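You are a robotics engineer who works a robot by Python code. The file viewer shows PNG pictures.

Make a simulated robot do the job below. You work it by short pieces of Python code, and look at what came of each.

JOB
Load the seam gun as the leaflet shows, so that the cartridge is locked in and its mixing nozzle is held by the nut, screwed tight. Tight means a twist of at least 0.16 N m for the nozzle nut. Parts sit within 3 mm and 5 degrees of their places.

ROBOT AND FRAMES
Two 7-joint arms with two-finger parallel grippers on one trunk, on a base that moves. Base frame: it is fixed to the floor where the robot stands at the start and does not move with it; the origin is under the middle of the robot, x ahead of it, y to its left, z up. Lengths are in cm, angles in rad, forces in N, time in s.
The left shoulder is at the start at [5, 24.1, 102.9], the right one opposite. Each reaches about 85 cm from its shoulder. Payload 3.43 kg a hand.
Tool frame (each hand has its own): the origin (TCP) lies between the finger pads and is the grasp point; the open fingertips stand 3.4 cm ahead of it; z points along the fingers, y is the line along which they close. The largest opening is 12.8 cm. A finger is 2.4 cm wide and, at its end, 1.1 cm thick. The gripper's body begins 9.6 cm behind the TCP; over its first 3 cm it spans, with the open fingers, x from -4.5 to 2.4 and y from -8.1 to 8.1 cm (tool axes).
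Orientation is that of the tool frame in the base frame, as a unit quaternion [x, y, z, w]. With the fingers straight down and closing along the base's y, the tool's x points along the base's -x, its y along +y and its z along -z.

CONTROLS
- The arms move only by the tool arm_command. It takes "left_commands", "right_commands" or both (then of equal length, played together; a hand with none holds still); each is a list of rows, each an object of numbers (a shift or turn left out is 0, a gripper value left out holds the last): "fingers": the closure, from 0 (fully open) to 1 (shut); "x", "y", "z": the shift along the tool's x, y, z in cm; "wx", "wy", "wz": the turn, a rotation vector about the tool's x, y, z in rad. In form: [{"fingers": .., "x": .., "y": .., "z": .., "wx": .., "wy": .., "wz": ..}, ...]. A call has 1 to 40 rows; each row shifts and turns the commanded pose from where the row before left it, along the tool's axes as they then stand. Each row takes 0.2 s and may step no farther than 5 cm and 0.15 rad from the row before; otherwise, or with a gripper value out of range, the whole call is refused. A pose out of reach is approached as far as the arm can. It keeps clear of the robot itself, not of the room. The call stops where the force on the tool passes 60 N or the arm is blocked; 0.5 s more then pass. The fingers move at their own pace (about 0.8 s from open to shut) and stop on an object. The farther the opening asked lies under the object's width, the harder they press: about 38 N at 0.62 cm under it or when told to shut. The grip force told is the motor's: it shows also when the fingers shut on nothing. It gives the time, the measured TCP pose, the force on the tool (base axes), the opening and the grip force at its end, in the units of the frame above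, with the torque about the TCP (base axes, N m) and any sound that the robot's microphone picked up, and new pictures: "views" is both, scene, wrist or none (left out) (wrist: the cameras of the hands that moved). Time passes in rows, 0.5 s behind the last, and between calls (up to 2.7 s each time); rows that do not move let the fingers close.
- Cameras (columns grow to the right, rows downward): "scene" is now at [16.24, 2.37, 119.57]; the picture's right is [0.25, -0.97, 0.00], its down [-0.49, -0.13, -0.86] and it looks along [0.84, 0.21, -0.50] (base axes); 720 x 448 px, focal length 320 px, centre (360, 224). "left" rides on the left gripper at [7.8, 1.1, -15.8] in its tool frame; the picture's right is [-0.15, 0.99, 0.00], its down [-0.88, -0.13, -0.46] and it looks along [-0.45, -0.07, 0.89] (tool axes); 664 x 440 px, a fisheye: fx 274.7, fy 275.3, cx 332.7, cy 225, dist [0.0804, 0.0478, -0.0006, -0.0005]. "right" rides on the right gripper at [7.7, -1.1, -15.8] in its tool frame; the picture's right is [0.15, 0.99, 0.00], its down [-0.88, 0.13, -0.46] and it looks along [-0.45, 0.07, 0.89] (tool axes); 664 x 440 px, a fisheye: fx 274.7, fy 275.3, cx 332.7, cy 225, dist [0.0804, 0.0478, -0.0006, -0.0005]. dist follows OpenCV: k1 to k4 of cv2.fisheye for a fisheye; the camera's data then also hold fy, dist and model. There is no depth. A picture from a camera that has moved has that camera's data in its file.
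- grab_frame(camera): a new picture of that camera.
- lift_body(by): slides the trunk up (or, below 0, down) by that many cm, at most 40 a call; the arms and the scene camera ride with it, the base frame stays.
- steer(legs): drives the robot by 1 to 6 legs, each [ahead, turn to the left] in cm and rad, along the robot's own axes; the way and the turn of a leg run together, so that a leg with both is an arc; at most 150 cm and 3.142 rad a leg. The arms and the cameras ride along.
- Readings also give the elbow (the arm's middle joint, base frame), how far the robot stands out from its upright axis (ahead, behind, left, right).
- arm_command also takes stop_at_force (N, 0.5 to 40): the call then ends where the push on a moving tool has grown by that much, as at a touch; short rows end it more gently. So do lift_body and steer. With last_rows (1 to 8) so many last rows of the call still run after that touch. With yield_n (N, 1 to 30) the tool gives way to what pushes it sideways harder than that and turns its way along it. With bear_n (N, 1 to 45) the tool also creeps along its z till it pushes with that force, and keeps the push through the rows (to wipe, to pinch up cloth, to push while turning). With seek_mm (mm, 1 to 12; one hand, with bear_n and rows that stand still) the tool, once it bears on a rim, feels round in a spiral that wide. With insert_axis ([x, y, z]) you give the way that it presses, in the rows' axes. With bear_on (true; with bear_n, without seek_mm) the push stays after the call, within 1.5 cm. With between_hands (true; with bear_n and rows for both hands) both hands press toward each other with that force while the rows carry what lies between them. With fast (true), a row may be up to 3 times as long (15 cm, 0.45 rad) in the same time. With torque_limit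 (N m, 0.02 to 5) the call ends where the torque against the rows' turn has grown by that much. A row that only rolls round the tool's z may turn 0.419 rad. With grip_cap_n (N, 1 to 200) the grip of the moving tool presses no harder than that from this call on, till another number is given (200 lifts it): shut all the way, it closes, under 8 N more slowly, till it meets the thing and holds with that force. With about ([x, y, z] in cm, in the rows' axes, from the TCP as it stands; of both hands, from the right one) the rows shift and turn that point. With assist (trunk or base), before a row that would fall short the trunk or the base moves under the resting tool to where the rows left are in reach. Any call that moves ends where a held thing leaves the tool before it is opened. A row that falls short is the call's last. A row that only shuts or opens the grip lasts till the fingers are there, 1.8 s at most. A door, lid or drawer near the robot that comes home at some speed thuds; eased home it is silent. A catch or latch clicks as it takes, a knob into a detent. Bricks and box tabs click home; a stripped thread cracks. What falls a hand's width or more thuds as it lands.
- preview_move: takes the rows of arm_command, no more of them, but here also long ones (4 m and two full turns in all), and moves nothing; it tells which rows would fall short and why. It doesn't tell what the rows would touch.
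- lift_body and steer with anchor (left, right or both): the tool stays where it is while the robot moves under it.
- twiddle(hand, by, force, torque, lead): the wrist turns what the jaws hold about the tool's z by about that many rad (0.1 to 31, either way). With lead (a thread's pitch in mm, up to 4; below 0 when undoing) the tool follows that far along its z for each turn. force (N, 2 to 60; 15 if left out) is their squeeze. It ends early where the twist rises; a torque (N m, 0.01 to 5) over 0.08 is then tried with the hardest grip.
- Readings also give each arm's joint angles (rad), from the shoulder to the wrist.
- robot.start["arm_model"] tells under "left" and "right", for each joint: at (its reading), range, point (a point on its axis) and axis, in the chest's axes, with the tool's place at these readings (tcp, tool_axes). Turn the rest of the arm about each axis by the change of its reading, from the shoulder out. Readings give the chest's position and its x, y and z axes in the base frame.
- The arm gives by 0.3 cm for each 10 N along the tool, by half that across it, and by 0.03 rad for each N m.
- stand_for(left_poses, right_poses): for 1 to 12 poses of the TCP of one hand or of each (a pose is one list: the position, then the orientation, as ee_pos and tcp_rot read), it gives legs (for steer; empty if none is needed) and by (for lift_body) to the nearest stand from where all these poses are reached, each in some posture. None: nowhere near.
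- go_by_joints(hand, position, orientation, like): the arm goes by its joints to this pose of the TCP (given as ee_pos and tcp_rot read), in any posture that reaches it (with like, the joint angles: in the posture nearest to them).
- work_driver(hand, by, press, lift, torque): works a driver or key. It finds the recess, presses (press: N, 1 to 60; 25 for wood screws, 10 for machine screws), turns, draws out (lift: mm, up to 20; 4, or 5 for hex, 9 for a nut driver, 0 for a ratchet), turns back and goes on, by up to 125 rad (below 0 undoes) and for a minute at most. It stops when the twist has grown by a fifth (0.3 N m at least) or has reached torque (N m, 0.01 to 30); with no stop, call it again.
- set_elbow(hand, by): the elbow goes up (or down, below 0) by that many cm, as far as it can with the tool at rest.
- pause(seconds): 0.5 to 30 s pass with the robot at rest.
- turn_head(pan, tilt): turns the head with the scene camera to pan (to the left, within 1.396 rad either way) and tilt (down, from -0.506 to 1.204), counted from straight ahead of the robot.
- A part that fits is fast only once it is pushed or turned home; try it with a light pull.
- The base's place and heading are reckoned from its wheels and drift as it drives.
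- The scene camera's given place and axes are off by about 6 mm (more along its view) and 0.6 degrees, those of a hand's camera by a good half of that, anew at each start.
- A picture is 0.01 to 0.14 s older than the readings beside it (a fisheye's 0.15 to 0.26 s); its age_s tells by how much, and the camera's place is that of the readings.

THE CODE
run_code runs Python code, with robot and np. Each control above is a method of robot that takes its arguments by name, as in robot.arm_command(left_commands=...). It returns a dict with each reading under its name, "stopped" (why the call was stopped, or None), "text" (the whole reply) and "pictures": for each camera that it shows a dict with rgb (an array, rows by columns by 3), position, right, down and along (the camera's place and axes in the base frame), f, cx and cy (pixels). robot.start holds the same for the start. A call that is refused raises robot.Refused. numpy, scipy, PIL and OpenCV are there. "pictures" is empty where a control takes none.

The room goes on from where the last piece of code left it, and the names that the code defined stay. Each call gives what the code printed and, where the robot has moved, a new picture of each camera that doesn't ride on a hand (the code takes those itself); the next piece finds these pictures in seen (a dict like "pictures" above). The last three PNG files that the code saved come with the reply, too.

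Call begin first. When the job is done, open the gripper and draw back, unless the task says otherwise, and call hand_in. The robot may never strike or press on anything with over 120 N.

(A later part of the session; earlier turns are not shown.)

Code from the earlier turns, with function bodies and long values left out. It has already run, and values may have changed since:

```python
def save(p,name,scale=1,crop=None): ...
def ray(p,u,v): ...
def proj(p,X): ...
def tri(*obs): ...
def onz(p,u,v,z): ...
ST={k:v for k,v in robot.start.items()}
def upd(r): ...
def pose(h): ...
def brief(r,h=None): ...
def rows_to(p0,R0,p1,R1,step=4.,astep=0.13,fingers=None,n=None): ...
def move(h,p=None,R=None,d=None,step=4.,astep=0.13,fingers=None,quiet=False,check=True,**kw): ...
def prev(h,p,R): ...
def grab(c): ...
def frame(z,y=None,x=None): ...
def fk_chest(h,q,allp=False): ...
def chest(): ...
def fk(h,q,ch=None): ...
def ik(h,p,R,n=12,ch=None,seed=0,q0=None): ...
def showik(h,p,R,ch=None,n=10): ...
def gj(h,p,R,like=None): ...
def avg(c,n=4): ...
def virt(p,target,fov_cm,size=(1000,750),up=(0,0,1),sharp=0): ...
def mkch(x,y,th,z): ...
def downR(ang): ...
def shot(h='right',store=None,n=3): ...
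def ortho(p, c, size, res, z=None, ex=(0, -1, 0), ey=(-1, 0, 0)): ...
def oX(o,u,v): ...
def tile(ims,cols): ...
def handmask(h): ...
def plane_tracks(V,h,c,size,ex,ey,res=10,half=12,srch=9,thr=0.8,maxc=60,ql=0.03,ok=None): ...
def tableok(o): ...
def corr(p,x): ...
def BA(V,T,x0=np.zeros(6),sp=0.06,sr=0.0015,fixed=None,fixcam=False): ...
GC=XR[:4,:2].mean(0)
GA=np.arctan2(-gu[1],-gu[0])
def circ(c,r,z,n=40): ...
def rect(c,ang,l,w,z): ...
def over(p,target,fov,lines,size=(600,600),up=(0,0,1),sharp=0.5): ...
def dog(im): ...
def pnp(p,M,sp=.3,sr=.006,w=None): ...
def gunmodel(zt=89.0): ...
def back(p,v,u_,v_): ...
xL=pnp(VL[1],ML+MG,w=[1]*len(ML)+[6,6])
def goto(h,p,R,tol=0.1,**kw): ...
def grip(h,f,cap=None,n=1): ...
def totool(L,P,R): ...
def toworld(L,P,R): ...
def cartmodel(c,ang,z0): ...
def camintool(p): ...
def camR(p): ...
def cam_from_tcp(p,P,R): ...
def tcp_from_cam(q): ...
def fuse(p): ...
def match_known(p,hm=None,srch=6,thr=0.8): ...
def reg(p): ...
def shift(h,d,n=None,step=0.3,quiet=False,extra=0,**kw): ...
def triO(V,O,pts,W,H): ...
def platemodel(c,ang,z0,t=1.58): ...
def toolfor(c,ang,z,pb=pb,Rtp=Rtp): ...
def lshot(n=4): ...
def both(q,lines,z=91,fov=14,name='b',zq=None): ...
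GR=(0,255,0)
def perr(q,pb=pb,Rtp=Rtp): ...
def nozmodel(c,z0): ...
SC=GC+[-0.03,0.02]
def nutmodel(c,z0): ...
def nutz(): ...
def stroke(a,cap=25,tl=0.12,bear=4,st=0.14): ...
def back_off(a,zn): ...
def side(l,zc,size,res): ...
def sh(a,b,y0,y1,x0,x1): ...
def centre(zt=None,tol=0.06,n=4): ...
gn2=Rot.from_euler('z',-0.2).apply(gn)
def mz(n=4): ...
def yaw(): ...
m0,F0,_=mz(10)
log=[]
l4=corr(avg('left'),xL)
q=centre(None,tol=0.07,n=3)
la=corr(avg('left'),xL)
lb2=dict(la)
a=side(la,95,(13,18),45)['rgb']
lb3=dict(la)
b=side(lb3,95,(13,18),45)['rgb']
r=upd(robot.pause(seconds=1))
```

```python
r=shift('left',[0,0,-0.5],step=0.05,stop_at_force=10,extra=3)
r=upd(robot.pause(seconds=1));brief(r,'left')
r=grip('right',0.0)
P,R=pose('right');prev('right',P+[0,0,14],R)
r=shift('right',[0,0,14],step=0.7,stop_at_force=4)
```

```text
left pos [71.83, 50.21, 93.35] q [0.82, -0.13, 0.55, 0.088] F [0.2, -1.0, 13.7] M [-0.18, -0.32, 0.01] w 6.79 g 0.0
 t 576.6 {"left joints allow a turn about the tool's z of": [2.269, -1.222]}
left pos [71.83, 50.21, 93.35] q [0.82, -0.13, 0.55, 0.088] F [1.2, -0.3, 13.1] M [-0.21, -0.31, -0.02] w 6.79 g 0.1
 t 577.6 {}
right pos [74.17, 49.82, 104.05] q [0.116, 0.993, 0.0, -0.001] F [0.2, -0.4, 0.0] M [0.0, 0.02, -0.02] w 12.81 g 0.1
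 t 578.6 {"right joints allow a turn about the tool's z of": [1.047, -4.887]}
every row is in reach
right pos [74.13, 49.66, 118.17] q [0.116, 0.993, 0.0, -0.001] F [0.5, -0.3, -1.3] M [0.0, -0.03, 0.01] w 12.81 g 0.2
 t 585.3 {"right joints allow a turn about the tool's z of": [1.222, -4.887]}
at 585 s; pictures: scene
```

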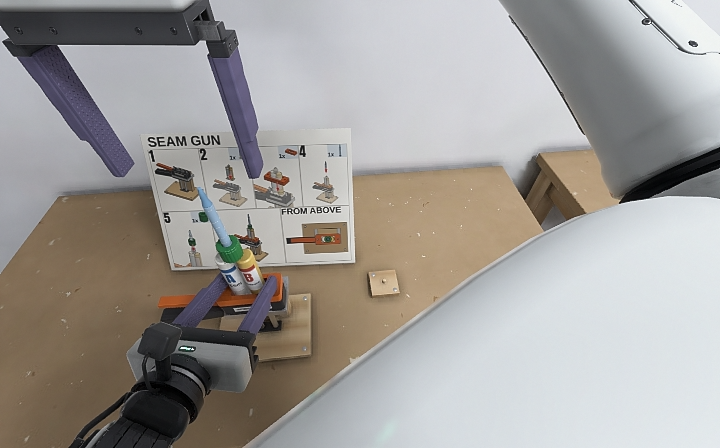

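```python
prev('right',[75,28,118.5],downR(GA))
r=move('right',[75,28,118.5],downR(GA),step=2)
r=shift('left',[0,0,2.2],step=0.3)
r=shift('left',-8*gn2+[0,0,0.5],step=0.6,stop_at_force=3)
Ro3=frame([0.80,-0.55,0.08],x=[0,0,1])
prev('left',[61,58.7,95],Ro3)
r=move('left',[61,58.7,95],Ro3,step=1.5,astep=0.07)
r=grip('left',0.0)
r=move('right',[75,33,113],frame([0,0.45,-0.89],x=[0,-1,0]),step=2)
q=reg(shot('right'));lf=lshot(6)
lines=[(L,GR) for L in nozmodel(SC,101.05)[2:]+platemodel(GC,GA,89.45)[:1]+cartmodel(GC,GA,89.0)[1:3]+nutmodel(SC,99.8)[:2]]
save(np.hstack([over(lf,[*GC,100],19,[],(700,1050))['rgb'],over(lf,[*GC,100],19,lines,(700,1050))['rgb']]),'a')
save(np.hstack([over(q,[*GC,99],16,[],(700,1000))['rgb'],over(q,[*GC,99],16,lines,(700,1000))['rgb']]),'b')
```

```text
every row is in reach
right pos [74.91, 28.06, 118.41] q [-0.667, 0.745, -0.001, 0.0] F [0.2, -0.4, 0.3] M [0.04, 0.01, -0.02] w 12.81 g 0.1
 t 588.6 {"right joints allow a turn about the tool's z of": [3.142, -2.967]}
left pos [71.75, 50.3, 94.68] q [0.828, -0.131, 0.539, 0.085] F [-0.3, -0.9, 0.7] M [0.0, 0.0, 0.02] w 6.79 g 0.1
 t 590.4 {"left joints allow a turn about the tool's z of": [2.269, -1.222]}
left pos [64.14, 52.72, 95.22] q [0.828, -0.131, 0.539, 0.084] F [0.7, -0.2, 1.2] M [-0.04, -0.01, 0.01] w 6.79 g 0.1
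 t 594.0 {"left joints allow a turn about the tool's z of": [1.92, -2.094]}
every row is in reach
left pos [61.04, 58.9, 94.94] q [0.648, -0.199, 0.703, 0.218] F [-0.8, 0.3, -0.9] M [0.04, -0.03, 0.0] w 6.79 g 0.1
 t 596.2 {"left joints allow a turn about the tool's z of": [1.396, -6.283]}
left pos [61.03, 58.89, 94.92] q [0.647, -0.2, 0.702, 0.219] F [0.2, -0.6, 0.1] M [0.0, -0.01, 0.03] w 12.79 g 0.0
 t 597.3 {"left joints allow a turn about the tool's z of": [1.396, -6.283]}
right pos [75.05, 32.99, 113.02] q [-0.687, 0.689, 0.162, 0.164] F [0.0, -0.2, -0.3] M [-0.01, -0.03, -0.02] w 12.81 g 0.0
 t 599.2 {"right joints allow a turn about the tool's z of": [3.142, -2.793]}
110 pts med 0.0512613254994747 [0.015 0.019 0.064] [ 0.034  0.07  -0.026]
  true tcp [ 74.972  33.007 113.033] yaw -1.5720 z [  0.222  44.92  -89.343] read [ 75.04  33.   113.02]
35 pts med 0.10373730582811902 [ 0.026  0.027 -0.09 ] [-0.04   0.056 -0.031]
at 600 s; pictures: scene, a.png, b.png
```

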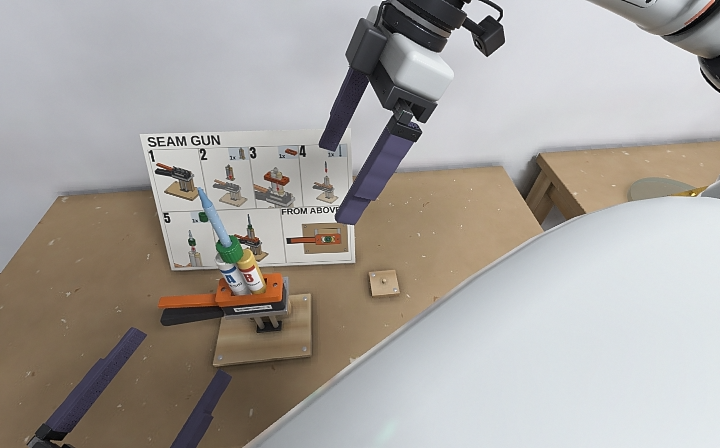

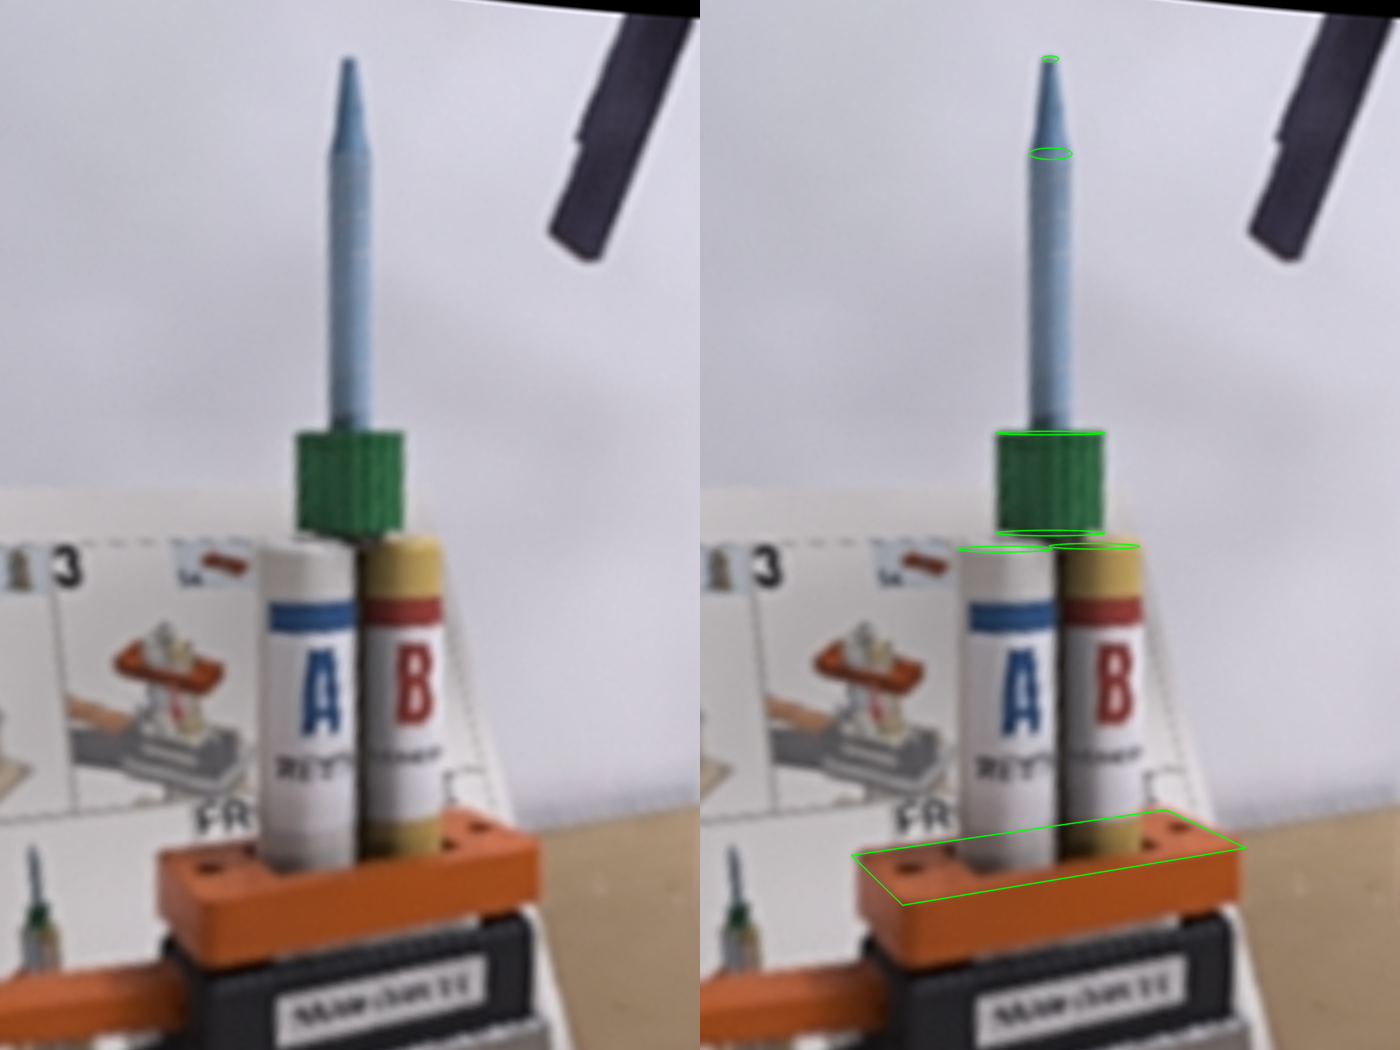

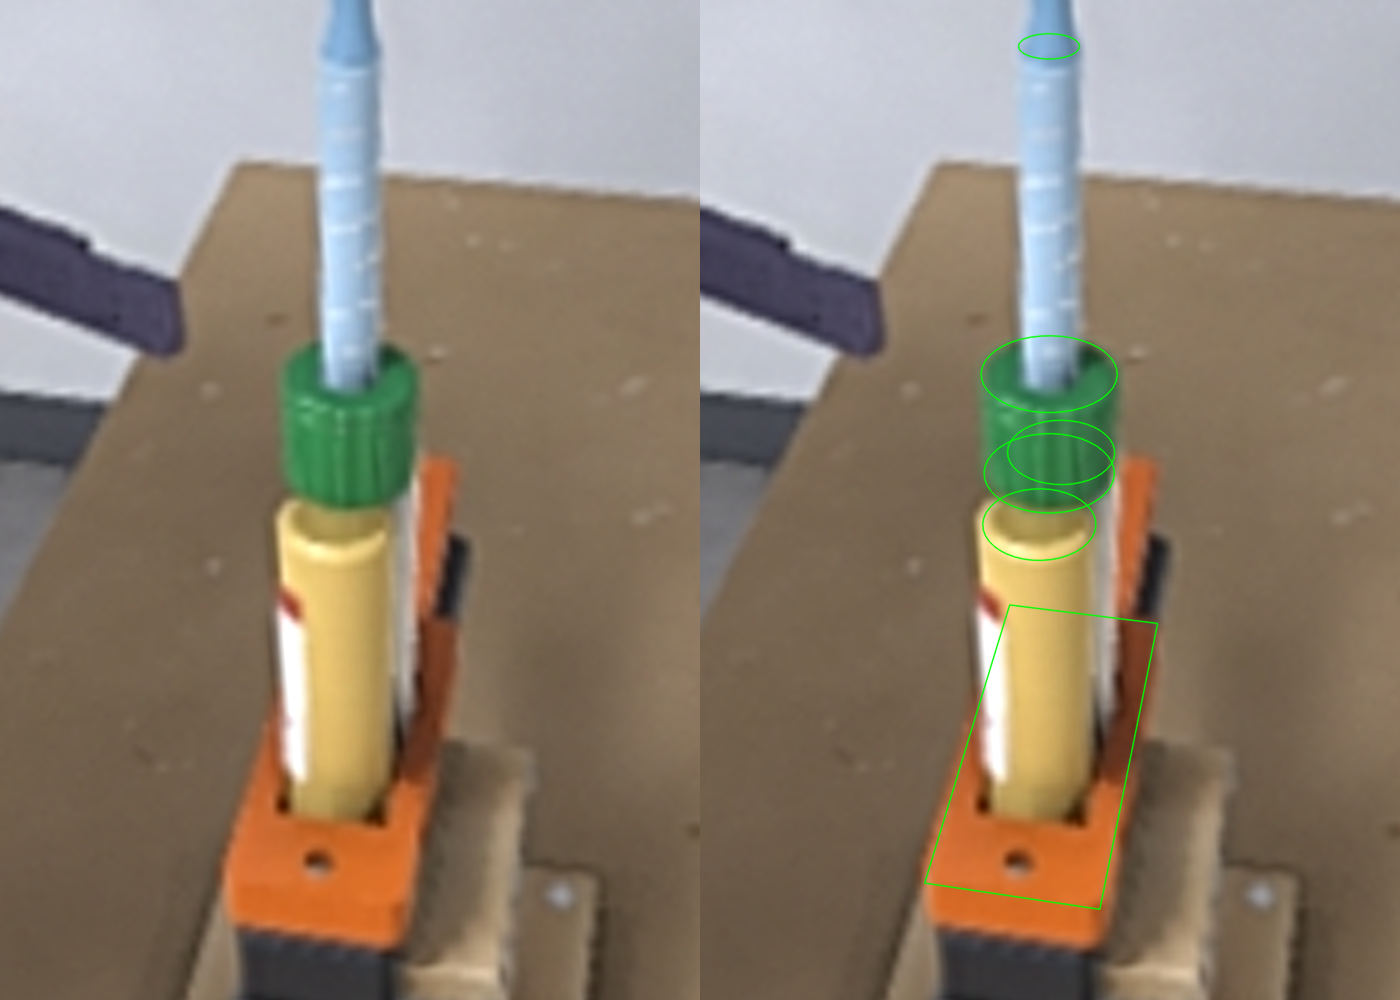

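```python
prev('left',[57,68,98],Ro3)
r=move('left',[57,68,98],Ro3,step=2)
r=move('right',[73,16,110],downR(GA),step=2.5)
r=upd(robot.pause(seconds=2));brief(r)
s=grab('scene');save(s,'a',4,(130,120,430,380))
```

```text
every row is in reach
left pos [56.88, 68.14, 97.88] q [0.648, -0.2, 0.702, 0.219] F [0.6, -0.9, 0.2] M [-0.03, -0.02, 0.0] w 12.79 g 0.1
 t 601.4 {"left joints allow a turn about the tool's z of": [1.571, -5.934]}
right pos [73.01, 16.07, 109.97] q [-0.67, 0.743, 0.003, -0.001] F [-0.4, -0.5, 0.2] M [-0.02, 0.05, 0.03] w 12.81 g 0.0
 t 603.2 {"right joints allow a turn about the tool's z of": [3.142, -2.618]}
left pos [56.9, 68.12, 97.87] q [0.647, -0.2, 0.702, 0.219] F [0.3, -0.2, 0.1] M [0.01, 0.02, 0.03] w 12.79 g 0.1
right pos [73.09, 16.05, 109.96] q [-0.67, 0.743, 0.002, -0.002] F [-0.2, 0.0, 0.4] M [0.03, 0.0, 0.0] w 12.81 g 0.0
 t 605.2 {}
at 605 s; pictures: scene, a.png
```

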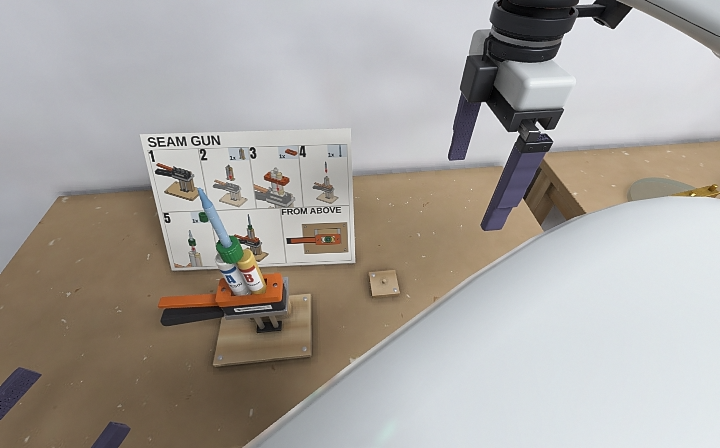

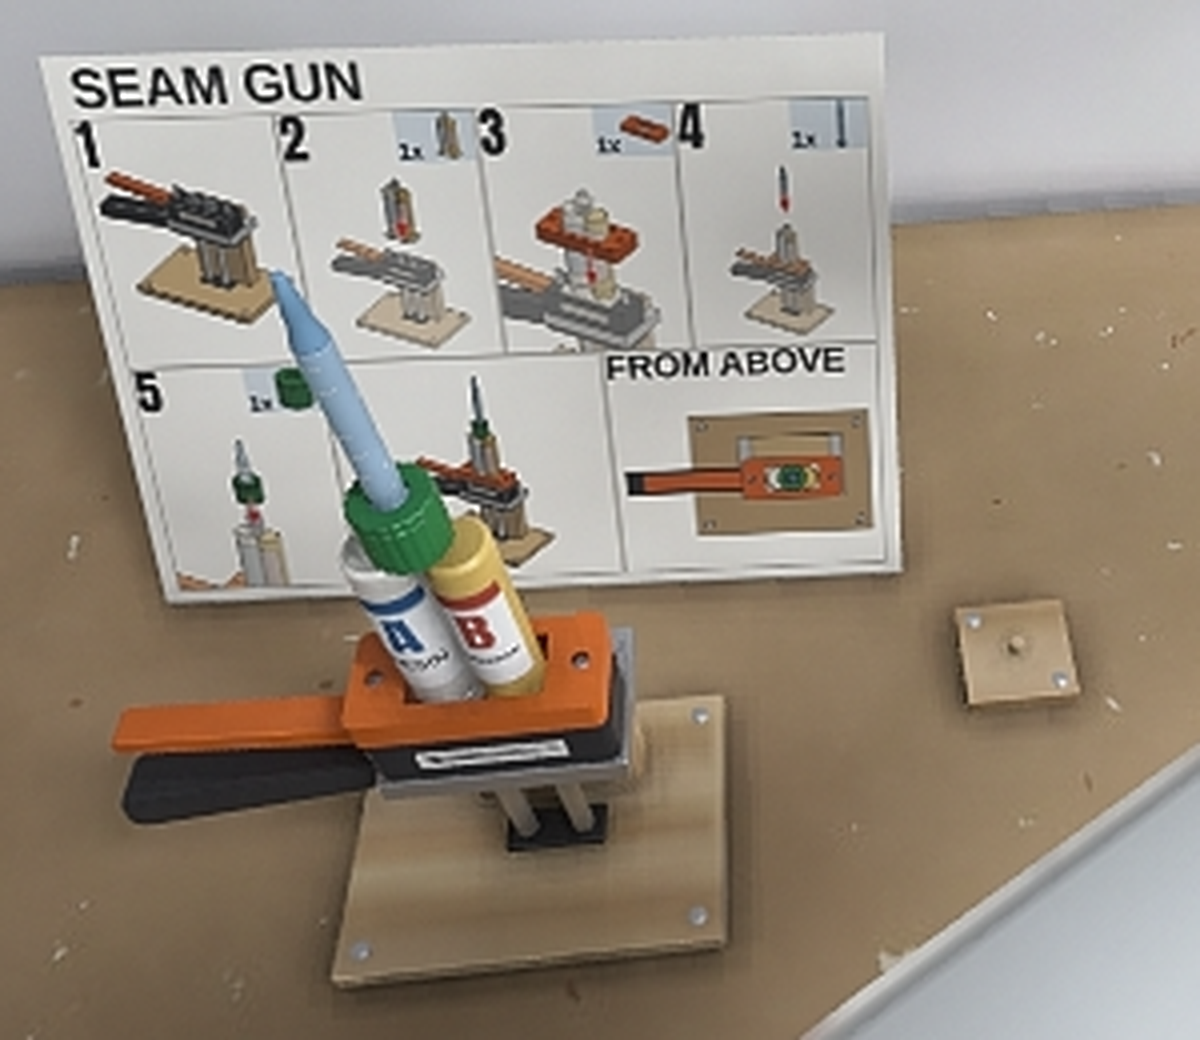

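Request:
hand_in()

```text
Handed in.
```

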